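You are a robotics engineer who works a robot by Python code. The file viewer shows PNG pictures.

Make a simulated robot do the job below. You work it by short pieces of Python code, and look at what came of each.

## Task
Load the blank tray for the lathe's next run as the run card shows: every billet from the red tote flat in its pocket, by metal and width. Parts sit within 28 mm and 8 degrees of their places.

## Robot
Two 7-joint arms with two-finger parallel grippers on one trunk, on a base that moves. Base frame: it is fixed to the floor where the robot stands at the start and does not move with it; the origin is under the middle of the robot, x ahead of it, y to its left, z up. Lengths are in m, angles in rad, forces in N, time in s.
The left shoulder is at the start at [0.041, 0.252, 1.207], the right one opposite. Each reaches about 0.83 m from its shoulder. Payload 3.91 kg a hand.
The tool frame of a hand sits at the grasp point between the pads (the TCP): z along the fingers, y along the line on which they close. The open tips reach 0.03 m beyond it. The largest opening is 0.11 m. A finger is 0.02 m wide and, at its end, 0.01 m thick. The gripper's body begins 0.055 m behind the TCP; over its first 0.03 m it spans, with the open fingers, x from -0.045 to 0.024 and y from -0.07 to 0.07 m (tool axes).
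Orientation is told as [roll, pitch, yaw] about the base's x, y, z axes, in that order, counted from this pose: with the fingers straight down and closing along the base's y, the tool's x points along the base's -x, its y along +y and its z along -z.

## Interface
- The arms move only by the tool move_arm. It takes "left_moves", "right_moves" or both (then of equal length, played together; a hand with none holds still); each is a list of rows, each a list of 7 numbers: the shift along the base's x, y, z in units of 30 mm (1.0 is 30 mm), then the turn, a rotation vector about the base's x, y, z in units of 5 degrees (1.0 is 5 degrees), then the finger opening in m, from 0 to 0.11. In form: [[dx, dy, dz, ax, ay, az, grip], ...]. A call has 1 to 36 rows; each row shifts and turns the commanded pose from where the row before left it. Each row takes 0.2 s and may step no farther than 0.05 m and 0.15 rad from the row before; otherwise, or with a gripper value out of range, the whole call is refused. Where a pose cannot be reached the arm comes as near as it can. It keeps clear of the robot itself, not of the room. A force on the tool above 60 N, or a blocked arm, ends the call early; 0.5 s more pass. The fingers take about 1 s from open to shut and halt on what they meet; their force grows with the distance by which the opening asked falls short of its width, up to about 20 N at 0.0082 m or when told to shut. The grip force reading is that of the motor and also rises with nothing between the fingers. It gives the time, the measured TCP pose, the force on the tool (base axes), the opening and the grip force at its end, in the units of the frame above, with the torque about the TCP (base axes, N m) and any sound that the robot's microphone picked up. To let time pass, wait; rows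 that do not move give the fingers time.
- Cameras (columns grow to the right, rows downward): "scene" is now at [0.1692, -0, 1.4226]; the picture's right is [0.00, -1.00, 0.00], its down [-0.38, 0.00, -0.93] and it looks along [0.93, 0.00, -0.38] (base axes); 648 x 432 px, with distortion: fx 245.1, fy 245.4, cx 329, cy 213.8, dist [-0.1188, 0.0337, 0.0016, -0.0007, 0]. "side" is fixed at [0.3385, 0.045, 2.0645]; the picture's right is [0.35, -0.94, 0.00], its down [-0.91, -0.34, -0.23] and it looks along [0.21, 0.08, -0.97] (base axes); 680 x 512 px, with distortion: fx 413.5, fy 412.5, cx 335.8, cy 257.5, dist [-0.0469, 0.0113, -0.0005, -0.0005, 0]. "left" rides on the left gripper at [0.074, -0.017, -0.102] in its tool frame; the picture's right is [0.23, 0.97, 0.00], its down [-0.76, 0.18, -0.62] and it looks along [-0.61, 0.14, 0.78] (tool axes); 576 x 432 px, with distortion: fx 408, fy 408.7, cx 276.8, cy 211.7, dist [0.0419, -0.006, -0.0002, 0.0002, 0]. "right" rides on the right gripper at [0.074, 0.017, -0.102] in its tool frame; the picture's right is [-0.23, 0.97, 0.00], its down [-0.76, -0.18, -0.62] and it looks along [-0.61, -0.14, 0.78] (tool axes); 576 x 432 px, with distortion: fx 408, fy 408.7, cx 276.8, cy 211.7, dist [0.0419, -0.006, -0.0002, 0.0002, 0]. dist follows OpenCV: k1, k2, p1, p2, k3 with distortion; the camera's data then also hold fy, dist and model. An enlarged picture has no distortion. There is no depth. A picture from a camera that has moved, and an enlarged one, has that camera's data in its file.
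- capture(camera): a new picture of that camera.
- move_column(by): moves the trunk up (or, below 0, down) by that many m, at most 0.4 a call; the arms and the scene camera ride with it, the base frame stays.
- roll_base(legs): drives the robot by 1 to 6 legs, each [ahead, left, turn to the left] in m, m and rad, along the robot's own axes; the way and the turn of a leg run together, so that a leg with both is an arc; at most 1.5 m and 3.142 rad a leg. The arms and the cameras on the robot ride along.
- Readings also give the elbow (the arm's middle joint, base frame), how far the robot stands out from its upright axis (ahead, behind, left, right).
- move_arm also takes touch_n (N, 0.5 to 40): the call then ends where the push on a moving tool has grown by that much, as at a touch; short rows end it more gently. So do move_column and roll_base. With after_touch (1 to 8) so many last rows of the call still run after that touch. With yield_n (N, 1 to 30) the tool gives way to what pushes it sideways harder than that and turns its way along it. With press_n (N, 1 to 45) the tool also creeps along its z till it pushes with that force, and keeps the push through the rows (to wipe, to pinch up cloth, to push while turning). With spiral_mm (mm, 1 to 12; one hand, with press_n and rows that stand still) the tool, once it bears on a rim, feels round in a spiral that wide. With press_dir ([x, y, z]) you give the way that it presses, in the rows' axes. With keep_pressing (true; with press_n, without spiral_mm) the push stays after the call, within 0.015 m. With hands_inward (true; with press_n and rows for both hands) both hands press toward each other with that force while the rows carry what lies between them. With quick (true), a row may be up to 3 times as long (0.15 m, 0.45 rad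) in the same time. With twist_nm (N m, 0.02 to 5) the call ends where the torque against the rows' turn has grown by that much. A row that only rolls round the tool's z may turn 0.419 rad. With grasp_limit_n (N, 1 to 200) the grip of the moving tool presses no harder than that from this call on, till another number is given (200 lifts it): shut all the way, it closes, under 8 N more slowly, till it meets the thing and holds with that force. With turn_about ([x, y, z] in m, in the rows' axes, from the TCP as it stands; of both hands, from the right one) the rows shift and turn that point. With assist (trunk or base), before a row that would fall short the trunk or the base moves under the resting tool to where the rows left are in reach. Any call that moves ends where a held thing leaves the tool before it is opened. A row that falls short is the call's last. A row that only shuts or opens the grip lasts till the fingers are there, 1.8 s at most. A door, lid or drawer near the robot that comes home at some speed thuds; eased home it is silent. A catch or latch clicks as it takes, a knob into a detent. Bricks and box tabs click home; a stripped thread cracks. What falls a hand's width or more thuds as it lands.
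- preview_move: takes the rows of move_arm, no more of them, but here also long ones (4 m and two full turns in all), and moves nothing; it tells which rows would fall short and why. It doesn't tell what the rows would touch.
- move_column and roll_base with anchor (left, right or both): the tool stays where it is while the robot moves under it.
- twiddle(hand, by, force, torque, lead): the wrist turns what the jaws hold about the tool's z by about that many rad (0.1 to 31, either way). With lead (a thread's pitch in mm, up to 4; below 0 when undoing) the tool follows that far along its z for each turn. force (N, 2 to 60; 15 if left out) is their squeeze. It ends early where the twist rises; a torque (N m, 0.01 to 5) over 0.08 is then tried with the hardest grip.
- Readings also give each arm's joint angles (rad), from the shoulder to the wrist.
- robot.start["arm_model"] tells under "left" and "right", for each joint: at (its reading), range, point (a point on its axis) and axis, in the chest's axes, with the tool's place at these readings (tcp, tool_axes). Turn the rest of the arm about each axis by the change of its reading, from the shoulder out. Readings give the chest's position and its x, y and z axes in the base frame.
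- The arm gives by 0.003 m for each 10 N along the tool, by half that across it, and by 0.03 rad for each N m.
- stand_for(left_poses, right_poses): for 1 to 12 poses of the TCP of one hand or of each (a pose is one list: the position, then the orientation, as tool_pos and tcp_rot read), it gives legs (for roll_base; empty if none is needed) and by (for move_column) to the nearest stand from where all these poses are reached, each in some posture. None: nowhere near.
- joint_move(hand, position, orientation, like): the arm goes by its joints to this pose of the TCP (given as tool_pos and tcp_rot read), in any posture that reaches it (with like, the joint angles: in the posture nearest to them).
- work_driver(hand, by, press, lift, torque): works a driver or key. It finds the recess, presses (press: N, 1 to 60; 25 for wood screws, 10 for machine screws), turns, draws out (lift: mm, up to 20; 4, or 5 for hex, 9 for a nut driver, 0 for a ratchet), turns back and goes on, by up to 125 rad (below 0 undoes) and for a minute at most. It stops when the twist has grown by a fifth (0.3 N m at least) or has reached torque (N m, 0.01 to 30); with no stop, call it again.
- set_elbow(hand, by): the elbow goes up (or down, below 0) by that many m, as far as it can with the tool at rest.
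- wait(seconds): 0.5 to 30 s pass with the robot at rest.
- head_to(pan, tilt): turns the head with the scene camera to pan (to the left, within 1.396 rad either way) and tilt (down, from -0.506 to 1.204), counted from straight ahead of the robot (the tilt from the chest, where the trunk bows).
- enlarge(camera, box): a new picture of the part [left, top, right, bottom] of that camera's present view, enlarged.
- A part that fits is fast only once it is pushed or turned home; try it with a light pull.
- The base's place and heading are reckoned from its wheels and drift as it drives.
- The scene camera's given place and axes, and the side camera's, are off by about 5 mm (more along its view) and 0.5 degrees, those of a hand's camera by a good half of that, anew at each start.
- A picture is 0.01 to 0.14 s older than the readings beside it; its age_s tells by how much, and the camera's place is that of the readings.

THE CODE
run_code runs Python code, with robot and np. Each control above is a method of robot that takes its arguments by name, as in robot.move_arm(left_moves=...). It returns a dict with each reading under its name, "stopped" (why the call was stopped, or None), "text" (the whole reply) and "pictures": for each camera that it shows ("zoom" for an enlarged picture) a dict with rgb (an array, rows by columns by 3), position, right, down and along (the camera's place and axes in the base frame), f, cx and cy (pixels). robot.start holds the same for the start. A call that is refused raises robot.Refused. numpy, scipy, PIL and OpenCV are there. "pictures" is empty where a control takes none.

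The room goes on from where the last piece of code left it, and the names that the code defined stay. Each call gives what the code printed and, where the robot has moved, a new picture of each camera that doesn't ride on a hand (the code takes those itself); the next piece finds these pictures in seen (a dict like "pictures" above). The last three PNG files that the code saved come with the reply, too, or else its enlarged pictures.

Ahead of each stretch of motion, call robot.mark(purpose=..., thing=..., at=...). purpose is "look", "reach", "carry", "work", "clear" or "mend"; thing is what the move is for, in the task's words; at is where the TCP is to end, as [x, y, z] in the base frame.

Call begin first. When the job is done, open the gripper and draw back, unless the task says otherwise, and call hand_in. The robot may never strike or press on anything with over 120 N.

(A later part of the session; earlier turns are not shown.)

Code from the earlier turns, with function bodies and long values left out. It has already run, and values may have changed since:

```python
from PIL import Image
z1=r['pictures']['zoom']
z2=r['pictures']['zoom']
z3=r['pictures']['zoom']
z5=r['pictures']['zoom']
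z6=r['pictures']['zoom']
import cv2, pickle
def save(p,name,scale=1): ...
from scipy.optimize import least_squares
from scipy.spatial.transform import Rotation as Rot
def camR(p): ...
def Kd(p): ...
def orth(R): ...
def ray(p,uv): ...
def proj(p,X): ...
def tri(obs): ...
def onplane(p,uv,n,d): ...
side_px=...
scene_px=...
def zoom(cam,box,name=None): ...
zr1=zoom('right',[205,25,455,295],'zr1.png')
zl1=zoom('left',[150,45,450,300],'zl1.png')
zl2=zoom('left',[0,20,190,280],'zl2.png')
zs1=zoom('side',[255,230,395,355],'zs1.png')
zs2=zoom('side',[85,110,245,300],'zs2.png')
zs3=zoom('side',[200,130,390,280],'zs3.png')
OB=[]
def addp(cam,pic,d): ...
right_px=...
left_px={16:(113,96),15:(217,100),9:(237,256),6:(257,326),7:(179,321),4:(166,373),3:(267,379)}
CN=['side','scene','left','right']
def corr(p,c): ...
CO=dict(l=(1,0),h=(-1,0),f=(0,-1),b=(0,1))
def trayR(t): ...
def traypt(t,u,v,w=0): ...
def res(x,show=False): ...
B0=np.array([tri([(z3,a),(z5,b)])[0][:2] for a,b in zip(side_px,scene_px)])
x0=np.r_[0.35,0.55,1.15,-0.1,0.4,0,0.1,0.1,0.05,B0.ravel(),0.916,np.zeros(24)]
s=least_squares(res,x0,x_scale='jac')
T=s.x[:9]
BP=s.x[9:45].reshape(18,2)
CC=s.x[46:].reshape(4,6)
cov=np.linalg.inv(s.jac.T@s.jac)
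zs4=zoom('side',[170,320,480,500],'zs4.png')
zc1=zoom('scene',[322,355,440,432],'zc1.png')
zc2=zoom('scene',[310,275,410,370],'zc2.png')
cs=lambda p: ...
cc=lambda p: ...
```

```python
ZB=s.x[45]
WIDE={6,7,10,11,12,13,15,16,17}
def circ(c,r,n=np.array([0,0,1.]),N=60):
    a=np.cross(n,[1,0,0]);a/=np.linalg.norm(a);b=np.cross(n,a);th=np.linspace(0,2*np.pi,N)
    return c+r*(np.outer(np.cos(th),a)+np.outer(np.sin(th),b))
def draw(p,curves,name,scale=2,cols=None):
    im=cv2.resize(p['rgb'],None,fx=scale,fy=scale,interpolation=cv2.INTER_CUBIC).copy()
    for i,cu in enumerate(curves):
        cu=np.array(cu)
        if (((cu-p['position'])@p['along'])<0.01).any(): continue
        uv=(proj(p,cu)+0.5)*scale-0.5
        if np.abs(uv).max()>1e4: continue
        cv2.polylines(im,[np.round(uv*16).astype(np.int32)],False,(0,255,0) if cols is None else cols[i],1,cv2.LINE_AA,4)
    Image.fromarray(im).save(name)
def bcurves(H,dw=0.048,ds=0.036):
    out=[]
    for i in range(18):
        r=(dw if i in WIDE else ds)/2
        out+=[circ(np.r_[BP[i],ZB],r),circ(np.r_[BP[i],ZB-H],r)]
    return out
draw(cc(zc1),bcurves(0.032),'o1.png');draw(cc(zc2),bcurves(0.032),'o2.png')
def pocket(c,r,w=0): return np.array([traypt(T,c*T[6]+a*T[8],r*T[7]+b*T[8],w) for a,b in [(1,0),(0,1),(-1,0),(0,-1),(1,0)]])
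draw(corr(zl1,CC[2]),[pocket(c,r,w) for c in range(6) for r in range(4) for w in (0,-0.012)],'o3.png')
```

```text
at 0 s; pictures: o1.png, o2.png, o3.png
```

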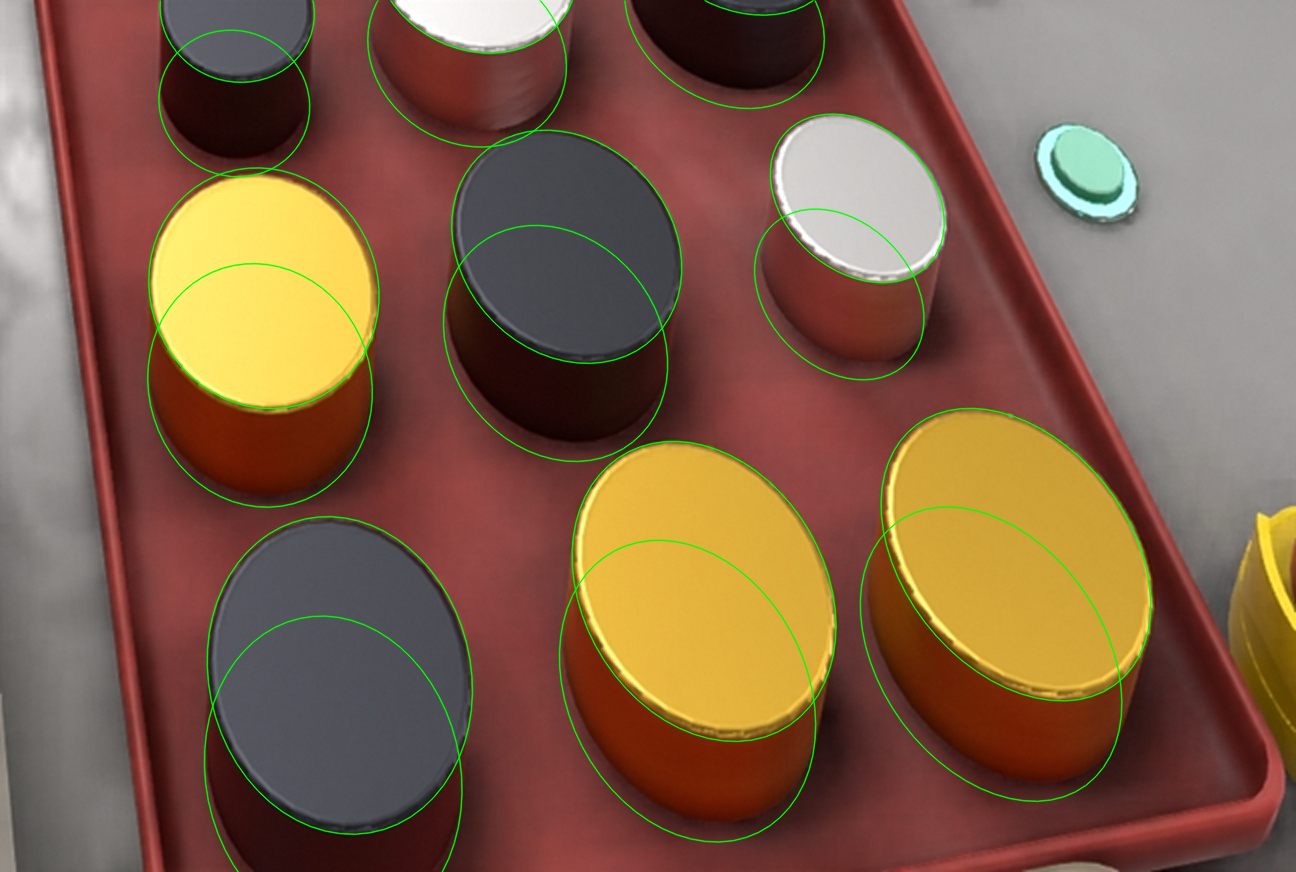

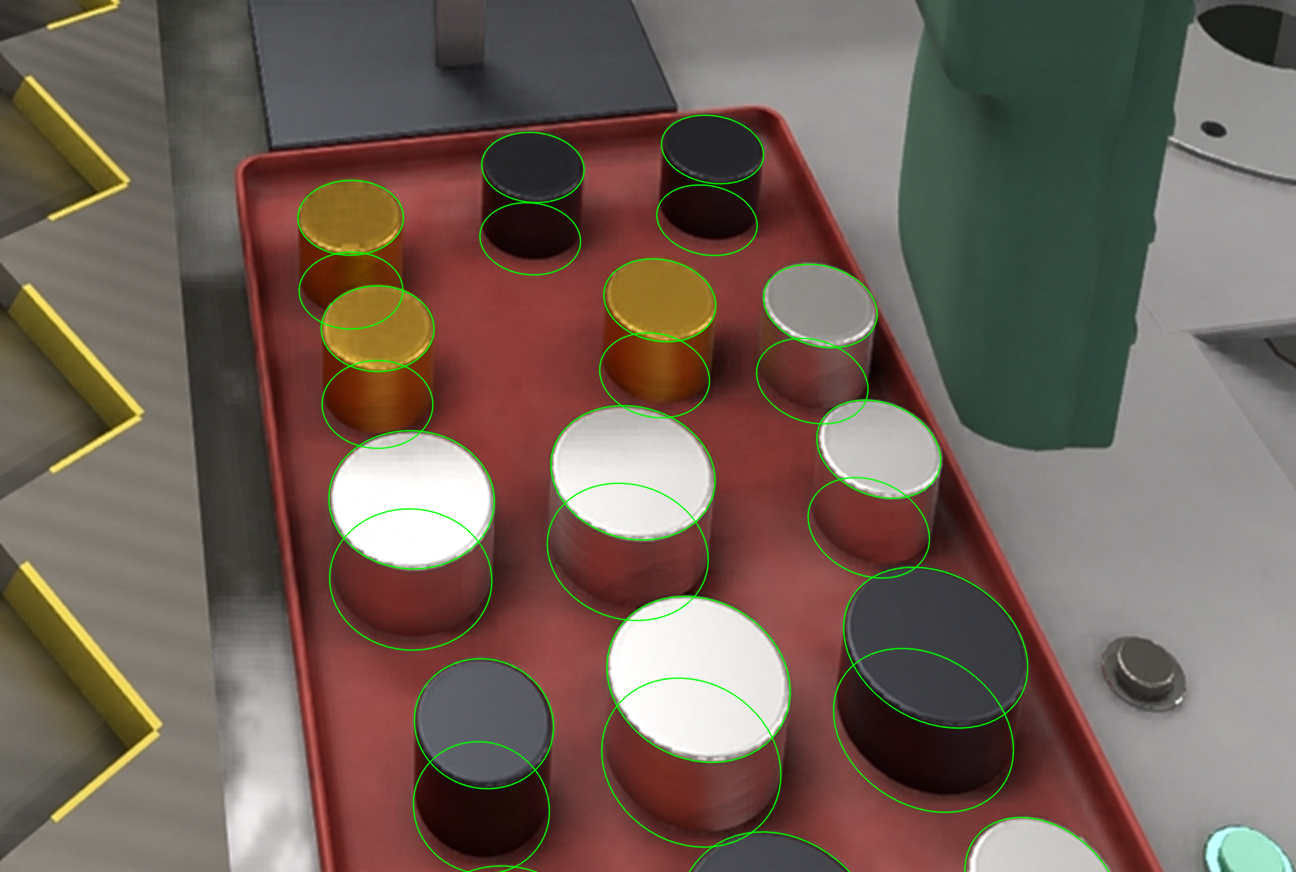

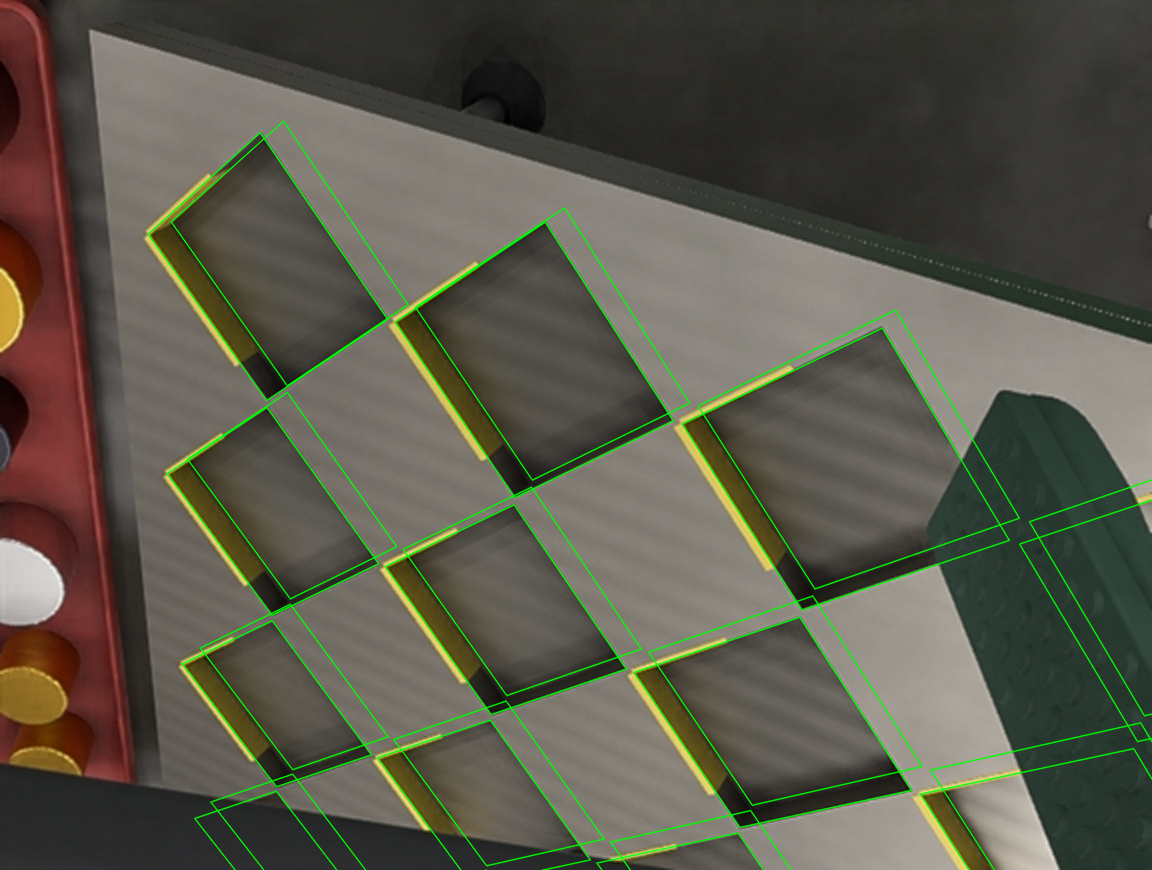

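```python
R0m=np.diag([-1.,1,-1])
def rpy2R(r): return Rot.from_euler('xyz',r).as_matrix()@R0m
def R2rpy(R): return Rot.from_matrix(R@R0m).as_euler('xyz')
def Rz(a): return Rot.from_euler('z',a).as_matrix()
def Rtilt(): return Rot.from_euler('ZXY',T[3:6]).as_matrix()
def pickpose(i,yaw): return np.r_[BP[i],ZB+0.018],Rz(yaw)@R0m
def placepose(c,r,psi,h=0.033): return traypt(T,c*T[6]+0.015,r*T[7],h),Rtilt()@Rz(psi)@R0m
def plist(pr): return [float(v) for v in np.r_[pr[0],R2rpy(pr[1])]]
TARG={(0,0):'As',(1,0):'Sw',(2,0):'Bs',(3,0):'Aw',(4,0):'Ss',(5,0):'Bw',(0,1):'Bw',(1,1):'Ss',(2,1):'Aw',(3,1):'Bs',(4,1):'Sw',(5,1):'As',(2,2):'Bw',(3,2):'Bs',(4,2):'As',(5,2):'Sw',(4,3):'Ss',(5,3):'Aw'}
KIND=['Bs','Ss','Ss','Bs','Bs','As','Aw','Aw','As','Ss','Aw','Sw','Bw','Sw','As','Sw','Bw','Bw']
from collections import Counter
print(Counter(TARG.values())==Counter(KIND))
def sf(**k):
    r=robot.stand_for(**k); print(r['text'] if r else r)
sf(right_poses=[plist(pickpose(i,0.15)) for i in (0,2,15,17)])
sf(right_poses=[plist(pickpose(i,0.15)) for i in (0,2,15,17)]+[plist(placepose(c,r,0)) for c,r in [(5,0),(5,3),(4,3),(3,2),(3,0)]])
sf(right_poses=[plist(pickpose(i,0.15)) for i in (0,2,15,17)]+[plist(placepose(c,r,0)) for c,r in [(5,0),(5,3),(4,3),(2,2),(2,0)]])
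sf(right_poses=[plist(pickpose(i,0.15)) for i in (0,2,15,17)]+[plist(placepose(c,r,0.5)) for c,r in [(5,0),(5,3),(4,3),(2,2),(0,0),(0,1)]])
sf(left_poses=[plist(pickpose(i,-0.3)) for i in (9,12,14,15)]+[plist(placepose(c,r,0)) for c,r in [(0,0),(0,1),(1,0),(1,1)]])
```

```text
True
legs: [[0.0, 0.0, 1.047]]
by: -0.3
legs: [[0.0, 0.0, 1.047]]
by: -0.3
legs: [[0.0, 0.225, 0.0], [0.0, 0.0, 1.047]]
by: -0.1
legs: [[0.0, 0.225, 0.0], [0.0, 0.0, 1.047]]
by: 0.0
legs: [[0.075, -0.075, 0.0]]
by: 0.0
at 0 s; pictures: scene, side
```

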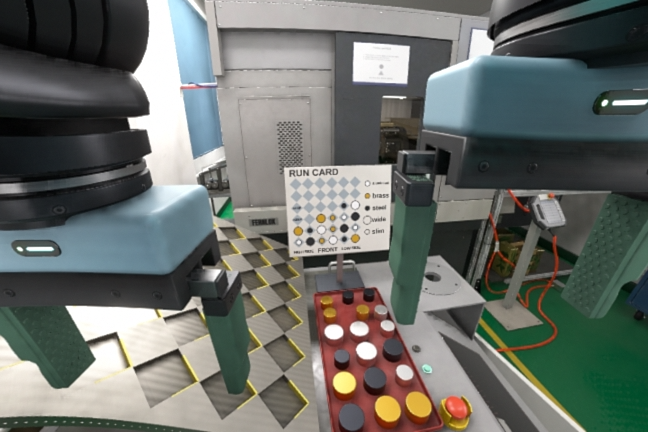

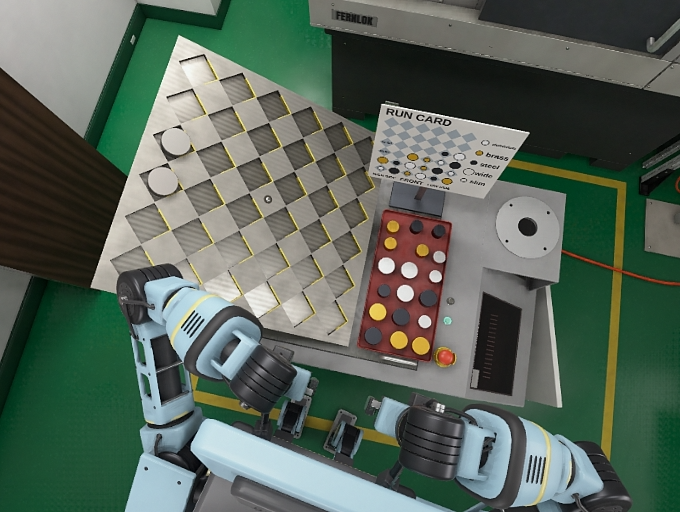

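```python
AM=robot.start['arm_model']
ST=robot.start
def fk(side,q):
    m=AM[side];R=np.eye(3);p=np.zeros(3);pts=[];axs=[]
    for j in range(7):
        a=np.array(m['axis'][j]);a=a/np.linalg.norm(a);o=np.array(m['point'][j])
        pts.append(R@o+p);axs.append(R@a)
        Rj=Rot.from_rotvec(a*(q[j]-m['at'][j])).as_matrix()
        p=R@(o-Rj@o)+p;R=R@Rj
    return R@np.array(m['tcp'])+p,R@orth(np.array(m['tool_axes']).T),np.array(pts),np.array(axs)
CH_R=orth(np.array(ST['chest axes']).T);CH_p=np.array(ST['chest position'])
for sd in('left','right'):
    p,R,pts,_=fk(sd,AM[sd]['at']);print(CH_R@p+CH_p,R2rpy(CH_R@R),(pts@CH_R.T+CH_p).round(3))
def rows_to(p0,R0,p1,R1,g):
    return [float(v) for v in np.r_[(p1-p0)/0.03,Rot.from_matrix(R1@R0.T).as_rotvec()/np.radians(5),g]]
pr=np.array(ST['right_tool_pos']);Rr=rpy2R(ST['right_tcp_rot'])
pl=np.array(ST['left_tool_pos']);Rl=rpy2R(ST['left_tcp_rot'])
def prev(side,poses,stand=(0,0,0),start=None):
    p0,R0=(pr,Rr) if side=='right' else (pl,Rl)
    if start is not None: p0,R0=start
    Q=Rz(-stand[2]);rows=[]
    for p,R in poses:
        p=Q@(p-np.array([stand[0],stand[1],0]));R=Q@R
        rows.append(rows_to(p0,R0,p,R,0.06));p0,R0=p,R
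    return robot.preview_move(**{side+'_moves':rows})
r=prev('right',[pickpose(15,0.15),pickpose(10,0.15),pickpose(2,0.15)])
print(r.keys());print(r['text'])
r=prev('right',[pickpose(15,0.15),pickpose(10,0.15),pickpose(2,0.15)],stand=(0.12,0.05,0.15))
print(r['text'])
```

```text
[0.2719 0.1242 1.2848] [-0.0003  0.0003  0.0001] [[0.041 0.182 1.207]
 [0.041 0.252 1.207]
 [0.123 0.3   1.237]
 [0.32  0.391 1.327]
 [0.321 0.307 1.386]
 [0.272 0.124 1.475]
 [0.272 0.124 1.42 ]]
[ 0.2806 -0.1025  1.3399] [ 0.0003 -0.0001  0.0001] [[ 0.041 -0.182  1.207]
 [ 0.041 -0.252  1.207]
 [ 0.113 -0.298  1.258]
 [ 0.287 -0.379  1.393]
 [ 0.3   -0.295  1.45 ]
 [ 0.281 -0.103  1.53 ]
 [ 0.281 -0.103  1.475]]
dict_keys(['stopped', 'text', 'right hand would fall short', 'pictures'])
right hand would fall short: row 3 (row 3: the arm is stretched; short by 0.105 m and 0.0 rad; no clear posture reaches the last pose from here; it does with the base 0.2 m ahead and 0.0 to the left; with assist the robot looks for a place from which the rows are in reach)
every row is in reach
at 0 s; pictures: scene, side
```

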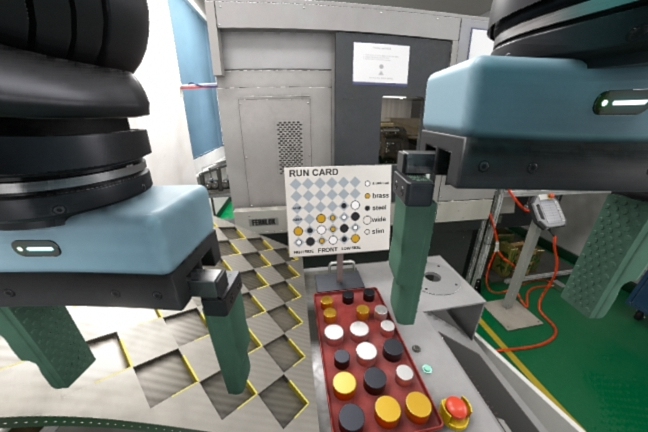

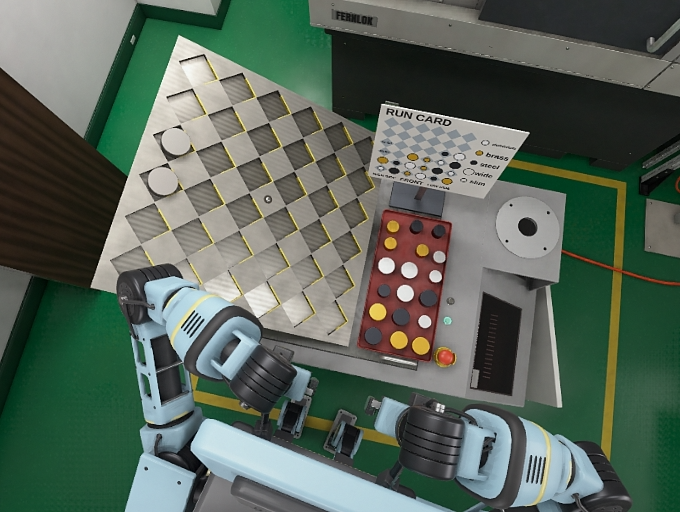

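```python
cr=lambda p:corr(p,CC[3]); cl=lambda p:corr(p,CC[2])
print('rim FR',tri([(cs(z3),(396,471)),(cc(z5),(456,414)),(cr(zr1),(116,116))]))
print('rim BL',tri([(cs(z3),(265,44)),(cc(z5),(127,56)),(cr(zr1),(436,374))]))
print('rim BR',tri([(cs(z3),(456,80)),(cc(z5),(275,42)),(cr(zr1),(266,415))]))
print('rim FL',tri([(cs(z3),(192,432)),(cr(zr1),(350,22)),(cl(zl2),(271,41))]))
print('estop',tri([(cs(z3),(441,461)),(cc(z5),(491,366)),(cr(zr1),(84,156))]))
print('green',tri([(cs(z3),(446,356)),(cc(z5),(409,252)),(cr(zr1),(139,231))]))
print('tray corner',tri([(cs(zs1),(435,476)),(cl(zl1),(45,15)),(cr(zr1),(390,14))]))
zA=zoom('side',[345,330,465,400],'zA.png');zB=zoom('right',[205,25,385,145],'zB.png')
zC=zoom('side',[0,60,260,400],'zC.png')
```

```text
rim FR (array([ 0.4098, -0.2098,  0.9023]), [array([-0.5, -0.3]), array([-0.8, -2.1]), array([-1.2, -1.3])])
rim BL (array([0.772 , 0.0485, 0.9158]), [array([ 0.8, -0.3]), array([ 0.3, -1.8]), array([ 0.5, -2.6])])
rim BR (array([ 0.8062, -0.149 ,  0.9089]), [array([ 0.2, -0. ]), array([-0. , -0.4]), array([ 0. , -0.6])])
rim FL (array([ 0.3756, -0.0102,  0.9103]), [array([-2.5, -1.3]), array([-1.9, -1.8]), array([-2.6,  1.5])])
estop (array([ 0.4332, -0.2449,  0.9145]), [array([-0.3, -0.5]), array([-0.4, -2.1]), array([-0.8, -1.5])])
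green (array([ 0.534 , -0.2266,  0.8902]), [array([0.3, 0.2]), array([-0.3, -0.2]), array([ 0.1, -0.1])])
tray corner (array([0.3681, 0.0151, 0.9414]), [array([-0.4, -0.3]), array([-0.4, -0.1]), array([-0.1, -0.1])])
at 0 s; pictures: zA.png, zB.png, zC.png
```

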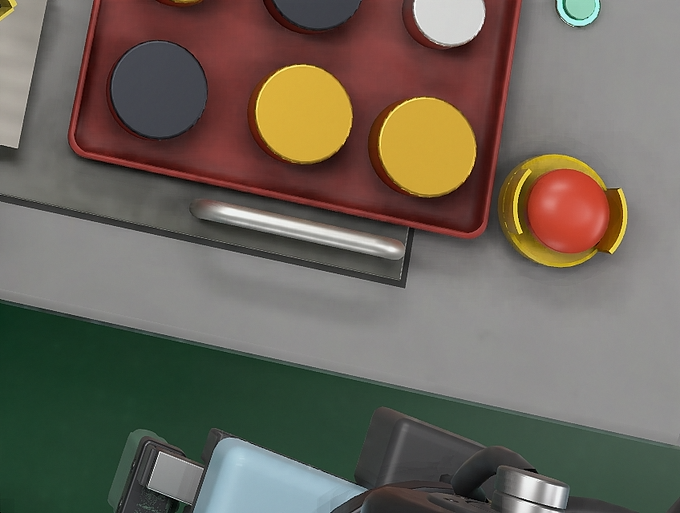

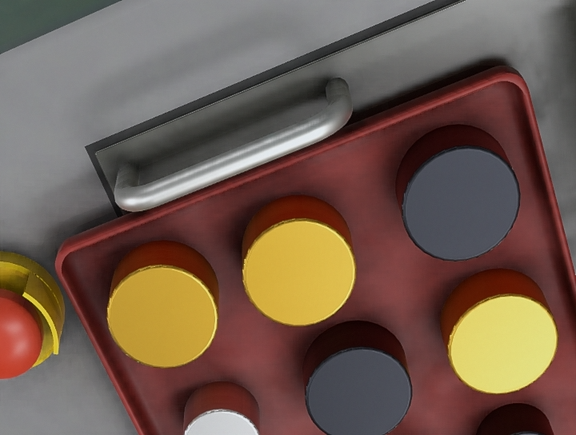

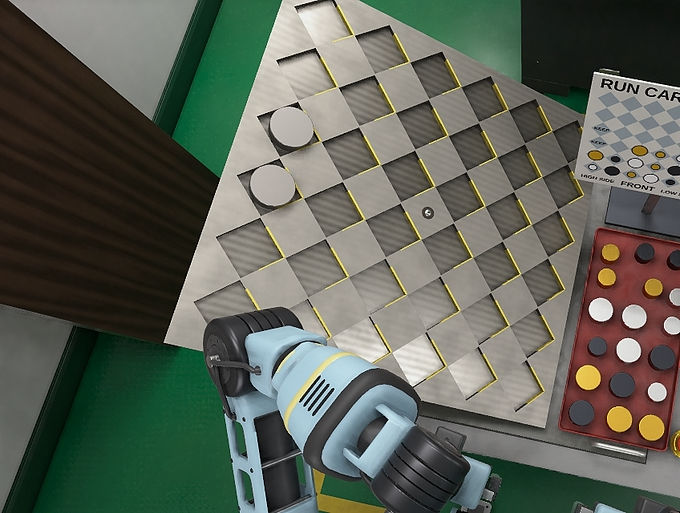

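```python
print('cart edge',onplane(cs(zA),[(0,301),(680,445)],np.array([0,0,1.]),0.888))
print('handle',tri([(cs(zA),(392,248)),(cr(zB),(130,200))]),tri([(cs(zA),(212,209)),(cr(zB),(338,116))]))
def clear(i,yaw,others,m=0.005,th=0.012):
    r=0.024 if i in WIDE else 0.018
    ey=np.array([-np.sin(yaw),np.cos(yaw)]);ex=np.array([np.cos(yaw),np.sin(yaw)]);best=0.05
    for j in others:
        if j==i: continue
        d=BP[j]-BP[i];a=abs(d@ex);b=abs(d@ey)
        dx=max(a-0.0105,0);dy=max(b-(r+m+th),(r+m)-b,0)
        best=min(best,np.hypot(dx,dy)-(0.024 if j in WIDE else 0.018))
    return best
Y=np.arange(-40,100,10)
print('   ',Y)
for i in range(18): print('%2d'%i,KIND[i],np.array([round(1000*clear(i,np.radians(y),range(18))) for y in Y]))
```

```text
cart edge [[ 0.2971 -0.0034  0.888 ]
 [ 0.3488 -0.3338  0.888 ]]
handle (array([ 0.3865, -0.1688,  0.9237]), [array([0.5, 0.2]), array([ 0.6, -0.2])]) (array([ 0.3735, -0.0819,  0.9235]), [array([-1.,  0.]), array([-1. ,  0.8])])
    [-40 -30 -20 -10   0  10  20  30  40  50  60  70  80  90]
 0 Bs [ 4 10 15 17 14 14 16 15 14 11  5 -1 -4 -3]
 1 Ss [18 16 13 11 12 12 11 11 14 16 19 24 24 20]
 2 Ss [21 16 13 11 12 12 11 11 14 18 23 24 23 23]
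 3 Bs [ 4 10 15 19 24 28 24 20 16 11  5 -1 -4 -3]
 4 Bs [ 4 -1 -3 -2 -1 -3 -2  1  7 10  9 10 10  9]
 5 As [ 4 -1 -3 -2 -1 -3 -2  1  7 12  8  4  3  4]
 6 Aw [15  8  3  0  0  1  0  1  4 10 14  9  6  6]
 7 Aw [11  8  3  0  0  1  0  1  4 10  9  4  1  1]
 8 As [12 18 15 14 15 16 14 15 16 11  7  4  3  4]
 9 Ss [11  7  2 -1 -2  0 -1 -2  0  4  4  1  1  2]
10 Aw [11  8  3  0 -1  0 -1 -1  2  8  9  4  1  1]
11 Sw [15  8  3  0  0  1  0  0  4 10  9  5  5  6]
12 Bw [12  7  2 -1  0  0 -1  0  4 10  7  2  1  2]
13 Sw [ 6  7  2 -1  0  0 -1  0  4 10  9  3 -1 -2]
14 As [13 10  7  5  6  6  5  5  7 11 11  7  6  7]
15 Sw [12 14  8  5  4  5  5  4  7 13 10  4  2  2]
16 Bw [ 6  2 -3 -6 -5 -4 -6 -4  1  8 10  3 -1 -2]
17 Bw [ 9  2 -3 -6 -5 -4 -6 -4  1  8 15 10  7  7]
at 0 s; pictures: none, as the robot has not moved
```

```python
def up(pr_,h): return pr_[0]-pr_[1][:,2]*h,pr_[1]
def test(stand,yaw=0.5,psi=0.35):
    out=[]
    for i,(c,r) in [(15,(0,0)),(2,(0,1)),(17,(2,2)),(0,(5,3)),(15,(5,0)),(1,(4,3)),(12,(2,0))]:
        a=pickpose(i,yaw if i>2 else 0.3);b=placepose(c,r,psi)
        rr=prev('right',[up(a,0.08),a,up(a,0.08),up(b,0.06),b],stand=stand)
        t=rr['text']
        if 'every row' not in t: out.append((i,(c,r),t[:230]))
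    print(stand,'OK' if not out else '')
    for o in out: print('    ',o)
for st in [(0.05,0.18,0.5),(0.02,0.16,0.5),(0.0,0.15,0.6),(0.08,0.17,0.3),(0.1,0.18,0.15)]: test(st)
```

```text
(0.05, 0.18, 0.5) 
     (15, (0, 0), 'right hand would fall short: row 1, 2, 3, 4 (row 1: joint 4 at its end (1 is at the shoulder); short by 0.196 m and 0.0 rad; another posture of the arm reaches the last pose; with assist the robot looks for a place from which the ')
     (17, (2, 2), 'right hand would fall short: row 1, 2, 3, 4 (row 1: joint 4 at its end (1 is at the shoulder); short by 0.27 m and 0.0 rad; another posture of the arm reaches the last pose; with assist the robot looks for a place from which the r')
     (15, (5, 0), 'right hand would fall short: row 1, 2, 3, 4, 5 (row 1: joint 4 at its end (1 is at the shoulder); short by 0.196 m and 0.0 rad; the last pose is in reach with the trunk moved by 0.05 m; with assist the robot looks for a place from')
(0.02, 0.16, 0.5) 
     (15, (0, 0), 'right hand would fall short: row 1, 2, 3, 4 (row 1: joint 4 at its end (1 is at the shoulder); short by 0.159 m and 0.0 rad; another posture of the arm reaches the last pose; with assist the robot looks for a place from which the ')
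     (17, (2, 2), 'right hand would fall short: row 1, 2 (row 1: joint 4 at its end (1 is at the shoulder); short by 0.228 m and 0.0 rad; another posture of the arm reaches the last pose; with assist the robot looks for a place from which the rows a')
     (15, (5, 0), 'right hand would fall short: row 1, 2, 3, 4 (row 1: joint 4 at its end (1 is at the shoulder); short by 0.159 m and 0.0 rad; another posture of the arm reaches the last pose; with assist the robot looks for a place from which the ')
(0.0, 0.15, 0.6) 
     (15, (0, 0), 'right hand would fall short: row 1, 2, 3, 4 (row 1: joint 4 at its end (1 is at the shoulder); short by 0.181 m and 0.052 rad; another posture of the arm reaches the last pose; with assist the robot looks for a place from which th')
     (17, (2, 2), 'right hand would fall short: row 1, 2, 3 (row 1: joint 4 at its end (1 is at the shoulder); short by 0.264 m and 0.052 rad; another posture of the arm reaches the last pose; with assist the robot looks for a place from which the r')
     (15, (5, 0), 'right hand would fall short: row 1, 2, 3, 4, 5 (row 1: joint 4 at its end (1 is at the shoulder); short by 0.181 m and 0.052 rad; another posture of the arm reaches the last pose; with assist the robot looks for a place from which')
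(0.08, 0.17, 0.3) 
     (15, (0, 0), 'right hand would fall short: row 1, 2, 3, 4, 5 (row 1: joint 4 at its end (1 is at the shoulder); short by 0.13 m and 0.07 rad; the last pose is in reach with the trunk moved by 0.05 m; with assist the robot looks for a place from')
     (17, (2, 2), 'right hand would fall short: row 1, 2, 3 (row 1: joint 4 at its end (1 is at the shoulder); short by 0.18 m and 0.07 rad; another posture of the arm reaches the last pose; with assist the robot looks for a place from which the row')
     (15, (5, 0), 'right hand would fall short: row 1, 2, 3, 4, 5 (row 1: joint 4 at its end (1 is at the shoulder); short by 0.13 m and 0.07 rad; the last pose is in reach with the trunk moved by 0.05 m; with assist the robot looks for a place from')
(0.1, 0.18, 0.15) 
     (15, (0, 0), 'right hand would fall short: row 1, 2, 3, 4, 5 (row 1: joint 4 at its end (1 is at the shoulder); short by 0.089 m and 0.087 rad; the last pose is in reach with the trunk moved by 0.05 m; with assist the robot looks for a place fr')
     (2, (0, 1), "right hand would fall short: row 4, 5 (row 4: the arm would meet the robot's body; short by 0.01 m and 0.0 rad; no clear posture reaches the last pose from here; it does with the base 0.0 m ahead and 0.1 to the left; it does with ")
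     (15, (5, 0), 'right hand would fall short: row 1, 2, 3, 4 (row 1: joint 4 at its end (1 is at the shoulder); short by 0.089 m and 0.087 rad; another posture of the arm reaches the last pose; with assist the robot looks for a place from which th')
at 0 s; pictures: scene, side
```

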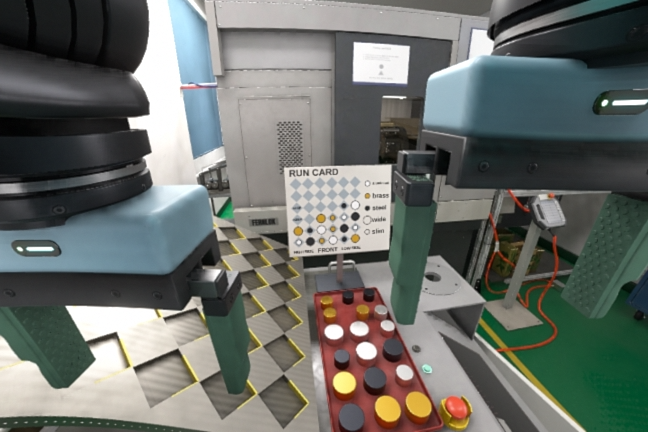

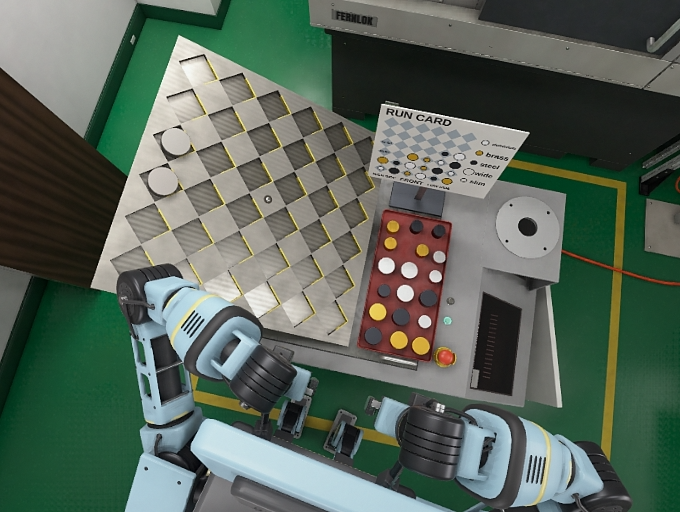

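```python
for sd in ('right',):
    for j4 in (0.035,0.3,0.6,1,2,2.3,2.513):
        q=np.array(AM[sd]['at']);q[3]=j4;pts=fk(sd,q)[2];print(j4,np.linalg.norm(pts[5]-pts[1]))
RNG=np.array(AM['right']['range'])
def chest(stand):
    Q=Rz(stand[2]);return Q@CH_p+np.array([stand[0],stand[1],stand[3] if len(stand)>3 else 0]),Q@CH_R
def ik(side,p,R,q0,ch,iters=40,cen=0.0):
    cp,cR=ch;p=cR.T@(p-cp);R=cR.T@R;q=np.array(q0,float);mid=RNG.mean(1);half=(RNG[:,1]-RNG[:,0])/2
    for it in range(iters):
        pp,RR,pts,ax=fk(side,q)
        e=np.r_[p-pp,0.3*Rot.from_matrix(R@RR.T).as_rotvec()]
        J=np.r_[np.cross(ax,pp-pts).T,0.3*ax.T]
        Ji=J.T@np.linalg.inv(J@J.T+1e-4*np.eye(6));dq=Ji@e
        if cen:
            x=(q-mid)/half;g=-(x**7)/half
            dq+=cen*(np.eye(7)-np.linalg.pinv(J)@J)@g*(1 if it<iters-4 else 0)
        elif np.linalg.norm(e)<1e-4: break
        q=np.clip(q+dq*min(1,0.3/np.abs(dq).max()),RNG[:,0],RNG[:,1])
    return q,np.linalg.norm(e)
def track(side,poses,q0,stand,cen=0.3,show=True,names=None):
    ch=chest(stand);q=np.array(q0);p0,R0,_,_=fk(side,q);p0=ch[1]@p0+ch[0];R0=ch[1]@R0
    for k,(p,R) in enumerate(poses):
        n=int(max(np.linalg.norm(p-p0)/0.04,2));rv=Rot.from_matrix(R@R0.T).as_rotvec();worst=0
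        for a in np.linspace(0,1,n+1)[1:]:
            q,e=ik(side,p0+(p-p0)*a,Rot.from_rotvec(rv*a).as_matrix()@R0,q,ch,iters=10,cen=cen);worst=max(worst,e)
        el=ch[1]@fk(side,q)[2][3]+ch[0]
        if show: print(names[k] if names else k,q.round(2),'marg %.2f'%np.minimum(q-RNG[:,0],RNG[:,1]-q).min(),'err %.4f/%.4f'%(e,worst),'elbow',el.round(2),'above tray %.2f'%((el-T[:3])@trayR(T)[:,2]))
        p0,R0=p,R
    return q
def seq(pairs):
    P=[];N=[]
    for i,yaw,(c,r),psi in pairs:
        P+=[pickpose(i,yaw),placepose(c,r,psi)];N+=['b%d'%i,'p%d%d'%(c,r)]
    return P,N
P,N=seq([(15,0.9,(5,0),0.5),(17,0.9,(2,2),0.5),(2,0.2,(4,3),0.3),(0,0.2,(2,0),0.5),(6,.9,(5,3),.3),(14,.9,(1,1),.6),(15,.9,(1,0),.6)])
track('right',P,AM['right']['at'],(0.12,0.05,0.15),names=N)
P,N=seq([(15,-0.6,(1,0),-0.4),(12,-0.6,(0,1),-0.4),(14,-0.6,(0,0),-0.4),(9,-0.6,(1,1),-0.4)])
track('left',P,AM['left']['at'],(0.12,0.05,0.15),names=N);
```

```text
0.035 0.6409720796697379
0.3 0.6418025031056355
0.6 0.6291934951820006
1 0.590534451612764
2 0.3968280800498381
2.3 0.3170158829413278
2.513 0.2560285464085691
b15 [ 1.9   0.65 -1.88  2.44  1.34 -1.37  1.05] marg 0.08 err 0.0000/0.0000 elbow [ 0.5  -0.33  1.2 ] above tray 0.40
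p50 [ 1.79  0.7  -1.64  2.39  1.35 -1.04  1.22] marg 0.12 err 0.0000/0.0000 elbow [ 0.5  -0.34  1.18] above tray 0.38
b17 [ 1.81  1.21 -1.8   2.51  1.29 -1.42  0.59] marg 0.00 err 0.0053/0.0053 elbow [ 0.39 -0.47  1.19] above tray 0.45
p22 [ 2.01 -0.23 -1.41  0.93  1.78 -1.28  0.67] marg 0.17 err 0.0000/0.0000 elbow [ 0.49 -0.04  1.25] above tray 0.30
b2 [ 1.82  0.54 -1.69  1.1   1.59 -1.4   0.51] marg 0.60 err 0.0000/0.0000 elbow [ 0.52 -0.29  1.18] above tray 0.37
p43 [ 1.82  0.12 -1.42  0.99  1.77 -1.27  0.52] marg 0.52 err 0.0000/0.0000 elbow [ 0.53 -0.15  1.19] above tray 0.31
b0 [ 1.82  0.32 -1.68  1.12  1.56 -1.42  0.75] marg 0.59 err 0.0000/0.0000 elbow [ 0.53 -0.22  1.18] above tray 0.33
p20 [ 2.06 -0.13 -1.42  1.71  1.61 -1.19  1.38] marg 0.27 err 0.0000/0.0000 elbow [ 0.5  -0.07  1.27] above tray 0.34
b6 [ 1.87  0.55 -1.76  1.72  1.52 -1.37  0.43] marg 0.64 err 0.0000/0.0000 elbow [ 0.52 -0.29  1.19] above tray 0.38
p53 [ 1.77  0.34 -1.48  1.15  1.81 -1.21  0.43] marg 0.75 err 0.0000/0.0000 elbow [ 0.53 -0.23  1.17] above tray 0.33
b14 [ 1.79  1.11 -1.72  2.3   1.37 -1.42  0.46] marg 0.21 err 0.0000/0.0000 elbow [ 0.41 -0.45  1.18] above tray 0.44
p11 [ 2.17 -0.4  -1.41  0.92  1.84 -1.25  0.78] marg 0.00 err 0.0235/0.0235 elbow [0.45 0.   1.29] above tray 0.32
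b15 [ 1.93  0.65 -1.91  2.44  1.35 -1.34  1.06] marg 0.08 err 0.0000/0.0000 elbow [ 0.5  -0.33  1.21] above tray 0.41
p10 [ 2.22 -0.39 -1.41  1.29  1.78 -1.19  1.13] marg 0.01 err 0.0000/0.0000 elbow [0.45 0.   1.31] above tray 0.33
b15 [ 1.91 -0.21 -1.81  1.73 -1.59  1.33 -1.95] marg 0.20 err 0.0000/0.0000 elbow [0.45 0.26 1.21] above tray 0.12
p10 [ 2.7   0.92 -1.91  2.35 -1.14  1.97 -2.24] marg 0.04 err 0.0000/0.0000 elbow [0.25 0.57 1.36] above tray 0.09
b12 [ 1.91 -0.17 -1.81  1.55 -1.55  1.33 -2.17] marg 0.23 err 0.0000/0.0000 elbow [0.45 0.27 1.2 ] above tray 0.12
p01 [ 2.77  0.96 -2.07  1.95 -1.39  2.01 -2.76] marg 0.00 err 0.0047/0.0047 elbow [0.23 0.58 1.36] above tray 0.09
b14 [ 1.75 -0.4  -1.68  0.95 -1.65  1.47 -2.36] marg 0.00 err 0.1163/0.1163 elbow [0.43 0.19 1.16] above tray 0.11
p00 [ 2.97  1.13 -2.09  2.26 -1.23  2.01 -2.59] marg 0.00 err 0.0424/0.0424 elbow [0.17 0.61 1.34] above tray 0.06
b9 [ 1.88 -0.2  -1.79  1.31 -1.53  1.36 -2.38] marg 0.20 err 0.0000/0.0109 elbow [0.45 0.26 1.2 ] above tray 0.11
p11 [ 2.64  0.78 -2.03  2.02 -1.3   1.9  -2.48] marg 0.11 err 0.0000/0.0000 elbow [0.28 0.55 1.37] above tray 0.12
at 0 s; pictures: none, as the robot has not moved
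```

```python
def wrist(pr_): return pr_[0]-pr_[1][:,2]*0.19
Wn=[wrist(up(pickpose(i,0),h)) for i in range(18) for h in (0,0.04)]+[wrist(up(placepose(c,r,0),h)) for (c,r) in TARG for h in (0,0.04)]
Wn=np.array(Wn)
for dz in (0,0.05,-0.05):
    best=[]
    for sx in np.arange(0.08,0.22,0.005):
        for sy in np.arange(-0.2,0.1,0.005):
            d=np.linalg.norm(Wn-[sx,sy,1.207+dz],axis=1);best.append((min(d.min()-0.256,0.642-d.max()),sx,sy,d.min(),d.max()))
    best.sort(reverse=True);print(dz,np.array(best[:3]))
def standS(sx,sy,th): 
    c=np.array([sx,sy,0])-Rz(th)@np.array([0.041,-0.252,0]);return (c[0],c[1],th)
P,N=seq([(15,0.9,(1,0),0.8),(17,0.9,(0,1),0.8),(14,0.9,(0,0),0.8),(2,0.2,(4,3),0.3),(0,0.2,(2,0),0.5),(6,.9,(5,3),.3),(16,.9,(5,0),.6),(12,.9,(2,2),.6)])
for th in (0.5,0.7):
    st=standS(0.15,-0.08,th);print(np.round(st,3));track('right',P,AM['right']['at'],st,names=N)
```

```text
0 [[ 0.02    0.15   -0.095   0.276   0.6205]
 [ 0.0191  0.15   -0.09    0.2751  0.6207]
 [ 0.0182  0.15   -0.085   0.2742  0.6209]]
0.05 [[ 0.0238  0.16   -0.115   0.282   0.6182]
 [ 0.0237  0.16   -0.11    0.2807  0.6183]
 [ 0.0235  0.16   -0.105   0.2795  0.6184]]
-0.05 [[ 0.0191  0.145  -0.07    0.2753  0.6229]
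 [ 0.0187  0.145  -0.065   0.2748  0.6233]
 [ 0.0183  0.145  -0.06    0.2744  0.6237]]
[-0.007  0.121  0.5  ]
b15 [ 1.83  1.46 -1.8   2.42  1.34 -1.38  0.58] marg 0.09 err 0.0000/0.0018 elbow [ 0.36 -0.34  1.2 ] above tray 0.39
p10 [ 2.1   0.31 -1.4   1.68  1.7  -1.28  0.97] marg 0.71 err 0.0000/0.0000 elbow [0.46 0.01 1.28] above tray 0.31
b17 [ 1.66  1.86 -1.66  2.32  1.4  -1.3   0.08] marg 0.19 err 0.0000/0.0000 elbow [ 0.25 -0.4   1.22] above tray 0.43
p01 [ 2.16 -0.06 -1.37  0.84  1.79 -1.4   0.5 ] marg 0.35 err 0.0000/0.0000 elbow [0.41 0.11 1.3 ] above tray 0.27
b14 [ 1.73  1.69 -1.66  2.1   1.46 -1.34  0.02] marg 0.41 err 0.0000/0.0000 elbow [ 0.3  -0.38  1.21] above tray 0.41
p00 [ 2.19  0.02 -1.37  1.27  1.75 -1.34  0.86] marg 0.42 err 0.0000/0.0000 elbow [0.42 0.09 1.31] above tray 0.29
b2 [ 1.77  0.9  -1.63  0.7   1.64 -1.41  0.1 ] marg 0.59 err 0.0000/0.0000 elbow [ 0.47 -0.18  1.18] above tray 0.31
p43 [ 1.81  0.68 -1.39  0.98  1.85 -1.34  0.32] marg 0.67 err 0.0000/0.0000 elbow [ 0.48 -0.11  1.19] above tray 0.28
b0 [ 1.78  0.82 -1.61  0.98  1.57 -1.42  0.47] marg 0.58 err 0.0000/0.0000 elbow [ 0.47 -0.16  1.18] above tray 0.29
p20 [ 2.01  0.58 -1.4   1.99  1.65 -1.25  1.29] marg 0.53 err 0.0000/0.0000 elbow [ 0.48 -0.08  1.25] above tray 0.32
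b6 [ 1.78  1.13 -1.64  1.65  1.51 -1.4   0.13] marg 0.61 err 0.0000/0.0000 elbow [ 0.43 -0.25  1.19] above tray 0.35
p53 [ 1.74  0.84 -1.43  1.02  1.92 -1.3   0.15] marg 0.71 err 0.0000/0.0000 elbow [ 0.47 -0.16  1.17] above tray 0.30
b16 [ 1.58  1.69 -1.57  2.38  1.37 -1.33  0.32] marg 0.13 err 0.0000/0.0000 elbow [ 0.3  -0.38  1.21] above tray 0.42
p50 [ 1.63  1.46 -1.47  2.37  1.61 -1.    0.61] marg 0.14 err 0.0000/0.0000 elbow [ 0.36 -0.34  1.19] above tray 0.39
b12 [ 1.62  1.37 -1.52  2.19  1.4  -1.42  0.43] marg 0.32 err 0.0000/0.0000 elbow [ 0.38 -0.32  1.18] above tray 0.37
p22 [ 1.95  0.44 -1.35  1.22  1.75 -1.36  0.53] marg 0.65 err 0.0000/0.0000 elbow [ 0.48 -0.03  1.23] above tray 0.28
[-0.044  0.086  0.7  ]
b15 [ 1.8   1.66 -1.78  2.42  1.34 -1.37  0.59] marg 0.09 err 0.0000/0.0160 elbow [ 0.36 -0.34  1.2 ] above tray 0.39
p10 [ 2.09  0.5  -1.4   1.68  1.68 -1.31  0.98] marg 0.69 err 0.0000/0.0000 elbow [0.46 0.01 1.27] above tray 0.30
b17 [ 1.61  2.04 -1.67  2.32  1.42 -1.23  0.1 ] marg 0.19 err 0.0000/0.0000 elbow [ 0.26 -0.4   1.24] above tray 0.45
p01 [ 2.14  0.13 -1.36  0.84  1.73 -1.43  0.5 ] marg 0.53 err 0.0000/0.0000 elbow [0.41 0.12 1.29] above tray 0.26
b14 [ 1.67  1.89 -1.65  2.1   1.48 -1.29  0.03] marg 0.41 err 0.0000/0.0000 elbow [ 0.3  -0.38  1.22] above tray 0.43
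p00 [ 2.16  0.21 -1.38  1.27  1.71 -1.38  0.87] marg 0.61 err 0.0000/0.0000 elbow [0.42 0.09 1.3 ] above tray 0.28
b2 [ 1.74  1.09 -1.61  0.7   1.66 -1.41  0.1 ] marg 0.60 err 0.0000/0.0000 elbow [ 0.47 -0.18  1.18] above tray 0.31
p43 [ 1.8   0.88 -1.38  0.98  1.86 -1.34  0.32] marg 0.67 err 0.0000/0.0000 elbow [ 0.48 -0.11  1.19] above tray 0.29
b0 [ 1.75  1.01 -1.58  0.98  1.58 -1.42  0.47] marg 0.59 err 0.0000/0.0000 elbow [ 0.47 -0.16  1.18] above tray 0.30
p20 [ 1.99  0.77 -1.39  1.99  1.63 -1.28  1.3 ] marg 0.53 err 0.0000/0.0000 elbow [ 0.48 -0.08  1.24] above tray 0.31
b6 [ 1.73  1.33 -1.6   1.65  1.52 -1.39  0.13] marg 0.62 err 0.0000/0.0000 elbow [ 0.44 -0.25  1.19] above tray 0.35
p53 [ 1.72  1.04 -1.42  1.02  1.94 -1.29  0.15] marg 0.72 err 0.0000/0.0000 elbow [ 0.47 -0.16  1.18] above tray 0.30
b16 [ 1.5   1.88 -1.54  2.38  1.39 -1.24  0.34] marg 0.13 err 0.0000/0.0000 elbow [ 0.31 -0.37  1.24] above tray 0.44
p50 [ 1.59  1.66 -1.46  2.37  1.63 -0.95  0.61] marg 0.14 err 0.0000/0.0000 elbow [ 0.37 -0.33  1.21] above tray 0.40
b12 [ 1.53  1.57 -1.46  2.19  1.42 -1.37  0.44] marg 0.32 err 0.0000/0.0000 elbow [ 0.39 -0.31  1.2 ] above tray 0.38
p22 [ 1.92  0.64 -1.3   1.22  1.7  -1.39  0.53] marg 0.62 err 0.0000/0.0000 elbow [ 0.48 -0.03  1.22] above tray 0.27
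at 0 s; pictures: none, as the robot has not moved
```

```python
PLAN=[(14,(0,0)),(16,(0,1)),(15,(1,0)),(1,(1,1)),(3,(2,0)),(6,(2,1)),(12,(2,2)),(10,(3,0)),(4,(3,1)),(0,(3,2)),(9,(4,0)),(13,(4,1)),(5,(4,2)),(2,(4,3)),(17,(5,0)),(8,(5,1)),(11,(5,2)),(7,(5,3))]
assert all(KIND[i]==TARG[p] for i,p in PLAN) and len({i for i,p in PLAN})==18 and len({p for i,p in PLAN})==18
rem=set(range(18));print('          ',Y)
for i,p in PLAN:
    print('%2d'%i,p,np.array([round(1000*clear(i,np.radians(y),rem)) for y in Y]));rem.discard(i)
STAND=standS(0.148,-0.085,0.5);print(STAND)
def prev2(poses,stand,leftshift=(0,0.2,-0.2)):
    p0,R0=pr,Rr;Q=Rz(-stand[2]);rows=[]
    for p,R in poses:
        p=Q@(p-np.array([stand[0],stand[1],0]));R=Q@R
        rows.append(rows_to(p0,R0,p,R,0.06));p0,R0=p,R
    lrows=[[0,0,0,0,0,0,0.11] for _ in rows];lrows[0][:3]=[v/0.03 for v in leftshift]
    return robot.preview_move(right_moves=rows,left_moves=lrows)['text']
via=(np.array([0.5,0.0,1.1]),Rz(0.8)@R0m)
for i,(c,r) in PLAN:
    a=pickpose(i,0.87 if i>2 else 0.2);b=placepose(c,r,0.7 if r<3 else 0.2)
    print(i,(c,r),prev2([via,up(a,0.04),a,up(a,0.05),up(b,0.05),b],STAND)[:300])
```

```text
[-40 -30 -20 -10   0  10  20  30  40  50  60  70  80  90]
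14 (0, 0) [13 10  7  5  6  6  5  5  7 11 11  7  6  7]
16 (0, 1) [ 6  2 -3 -6 -5 -4 -6 -4  1  8 10  3 -1 -2]
15 (1, 0) [12 18 25 30 35 36 31 28 23 16 10  4  2  2]
 1 (1, 1) [18 16 13 11 12 12 11 11 14 16 19 24 24 20]
 3 (2, 0) [ 4 10 15 19 24 28 24 20 16 11  5 -1 -4 -3]
 6 (2, 1) [15  8  3  0  0  1  0  1  4 10 17 17 13 11]
12 (2, 2) [14  7  2 -1  0  0 -1  0  4 10  7  2  1  2]
10 (3, 0) [11  8  3  0 -1  0 -1 -1  2  8  9  4  1  1]
 4 (3, 1) [ 4 -1 -3 -2 -1 -3 -2  1  7 10  9 10 10  9]
 0 (3, 2) [50 50 50 50 50 50 50 50 50 50 50 50 50 50]
 9 (4, 0) [26 26 25 26 29 34 36 33 32 32 33 32 32 34]
13 (4, 1) [28 28 27 29 33 36 31 28 27 28 28 27 29 32]
 5 (4, 2) [12 18 23 27 31 32 28 24 19 13  8  4  3  4]
 2 (4, 3) [50 50 50 50 50 50 50 50 50 50 50 50 50 50]
17 (5, 0) [50 50 50 50 50 50 50 50 50 50 50 50 50 50]
 8 (5, 1) [16 18 15 14 15 16 14 15 16 11  7  5  5  6]
11 (5, 2) [29 28 28 29 33 39 45 50 50 50 50 50 49 42]
 7 (5, 3) [50 50 50 50 50 50 50 50 50 50 50 50 50 50]
(np.float64(-0.008796120765764442), np.float64(0.11649435851360158), 0.5)
14 (0, 0) left hand would fall short: row 1, 2, 3, 4, 5, 6 (row 1: joint 4 at its end (1 is at the shoulder); short by 0.034 m and 0.0 rad; the last pose is in reach with the trunk moved by -0.05 m; with assist the robot looks for a place from which the rows are in reach)
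16 (0, 1) left hand would fall short: row 1, 2, 3, 4, 5, 6 (row 1: joint 4 at its end (1 is at the shoulder); short by 0.034 m and 0.0 rad; the last pose is in reach with the trunk moved by -0.05 m; with assist the robot looks for a place from which the rows are in reach)
15 (1, 0) left hand would fall short: row 1, 2, 3, 4, 5, 6 (row 1: joint 4 at its end (1 is at the shoulder); short by 0.034 m and 0.0 rad; the last pose is in reach with the trunk moved by -0.05 m; with assist the robot looks for a place from which the rows are in reach)
1 (1, 1) left hand would fall short: row 1, 2, 3, 4, 5, 6 (row 1: joint 4 at its end (1 is at the shoulder); short by 0.034 m and 0.0 rad; the last pose is in reach with the trunk moved by -0.05 m; with assist the robot looks for a place from which the rows are in reach)
3 (2, 0) left hand would fall short: row 1, 2, 3, 4, 5, 6 (row 1: joint 4 at its end (1 is at the shoulder); short by 0.034 m and 0.0 rad; the last pose is in reach with the trunk moved by -0.05 m; with assist the robot looks for a place from which the rows are in reach)
6 (2, 1) left hand would fall short: row 1, 2, 3, 4, 5, 6 (row 1: joint 4 at its end (1 is at the shoulder); short by 0.034 m and 0.0 rad; the last pose is in reach with the trunk moved by -0.05 m; with assist the robot looks for a place from which the rows are in reach)
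12 (2, 2) left hand would fall short: row 1, 2, 3, 4, 5, 6 (row 1: joint 4 at its end (1 is at the shoulder); short by 0.034 m and 0.0 rad; the last pose is in reach with the trunk moved by -0.05 m; with assist the robot looks for a place from which the rows are in reach)
10 (3, 0) left hand would fall short: row 1, 2, 3, 4, 5, 6 (row 1: joint 4 at its end (1 is at the shoulder); short by 0.034 m and 0.0 rad; the last pose is in reach with the trunk moved by -0.05 m; with assist the robot looks for a place from which the rows are in reach)
4 (3, 1) left hand would fall short: row 1, 2, 3, 4, 5, 6 (row 1: joint 4 at its end (1 is at the shoulder); short by 0.034 m and 0.0 rad; the last pose is in reach with the trunk moved by -0.05 m; with assist the robot looks for a place from which the rows are in reach)
0 (3, 2) left hand would fall short: row 1, 2, 3, 4, 5, 6 (row 1: joint 4 at its end (1 is at the shoulder); short by 0.034 m and 0.0 rad; the last pose is in reach with the trunk moved by -0.05 m; with assist the robot looks for a place from which the rows are in reach)
9 (4, 0) left hand would fall short: row 1, 2, 3, 4, 5, 6 (row 1: joint 4 at its end (1 is at the shoulder); short by 0.034 m and 0.0 rad; the last pose is in reach with the trunk moved by -0.05 m; with assist the robot looks for a place from which the rows are in reach)
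13 (4, 1) left hand would fall short: row 1, 2, 3, 4, 5, 6 (row 1: joint 4 at its end (1 is at the shoulder); short by 0.034 m and 0.0 rad; the last pose is in reach with the trunk moved by -0.05 m; with assist the robot looks for a place from which the rows are in reach)
5 (4, 2) left hand would fall short: row 1, 2, 3, 4, 5, 6 (row 1: joint 4 at its end (1 is at the shoulder); short by 0.034 m and 0.0 rad; the last pose is in reach with the trunk moved by -0.05 m; with assist the robot looks for a place from which the rows are in reach)
2 (4, 3) left hand would fall short: row 1, 2, 3, 4, 5, 6 (row 1: joint 4 at its end (1 is at the shoulder); short by 0.034 m and 0.0 rad; the last pose is in reach with the trunk moved by -0.05 m; with assist the robot looks for a place from which the rows are in reach)
17 (5, 0) left hand would fall short: row 1, 2, 3, 4, 5, 6 (row 1: joint 4 at its end (1 is at the shoulder); short by 0.034 m and 0.0 rad; the last pose is in reach with the trunk moved by -0.05 m; with assist the robot looks for a place from which the rows are in reach)
8 (5, 1) left hand would fall short: row 1, 2, 3, 4, 5, 6 (row 1: joint 4 at its end (1 is at the shoulder); short by 0.034 m and 0.0 rad; the last pose is in reach with the trunk moved by -0.05 m; with assist the robot looks for a place from which the rows are in reach)
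11 (5, 2) left hand would fall short: row 1, 2, 3, 4, 5, 6 (row 1: joint 4 at its end (1 is at the shoulder); short by 0.034 m and 0.0 rad; the last pose is in reach with the trunk moved by -0.05 m; with assist the robot looks for a place from which the rows are in reach)
7 (5, 3) left hand would fall short: row 1, 2, 3, 4, 5, 6 (row 1: joint 4 at its end (1 is at the shoulder); short by 0.034 m and 0.0 rad; the last pose is in reach with the trunk moved by -0.05 m; with assist the robot looks for a place from which the rows are in reach)
at 0 s; pictures: scene, side
```

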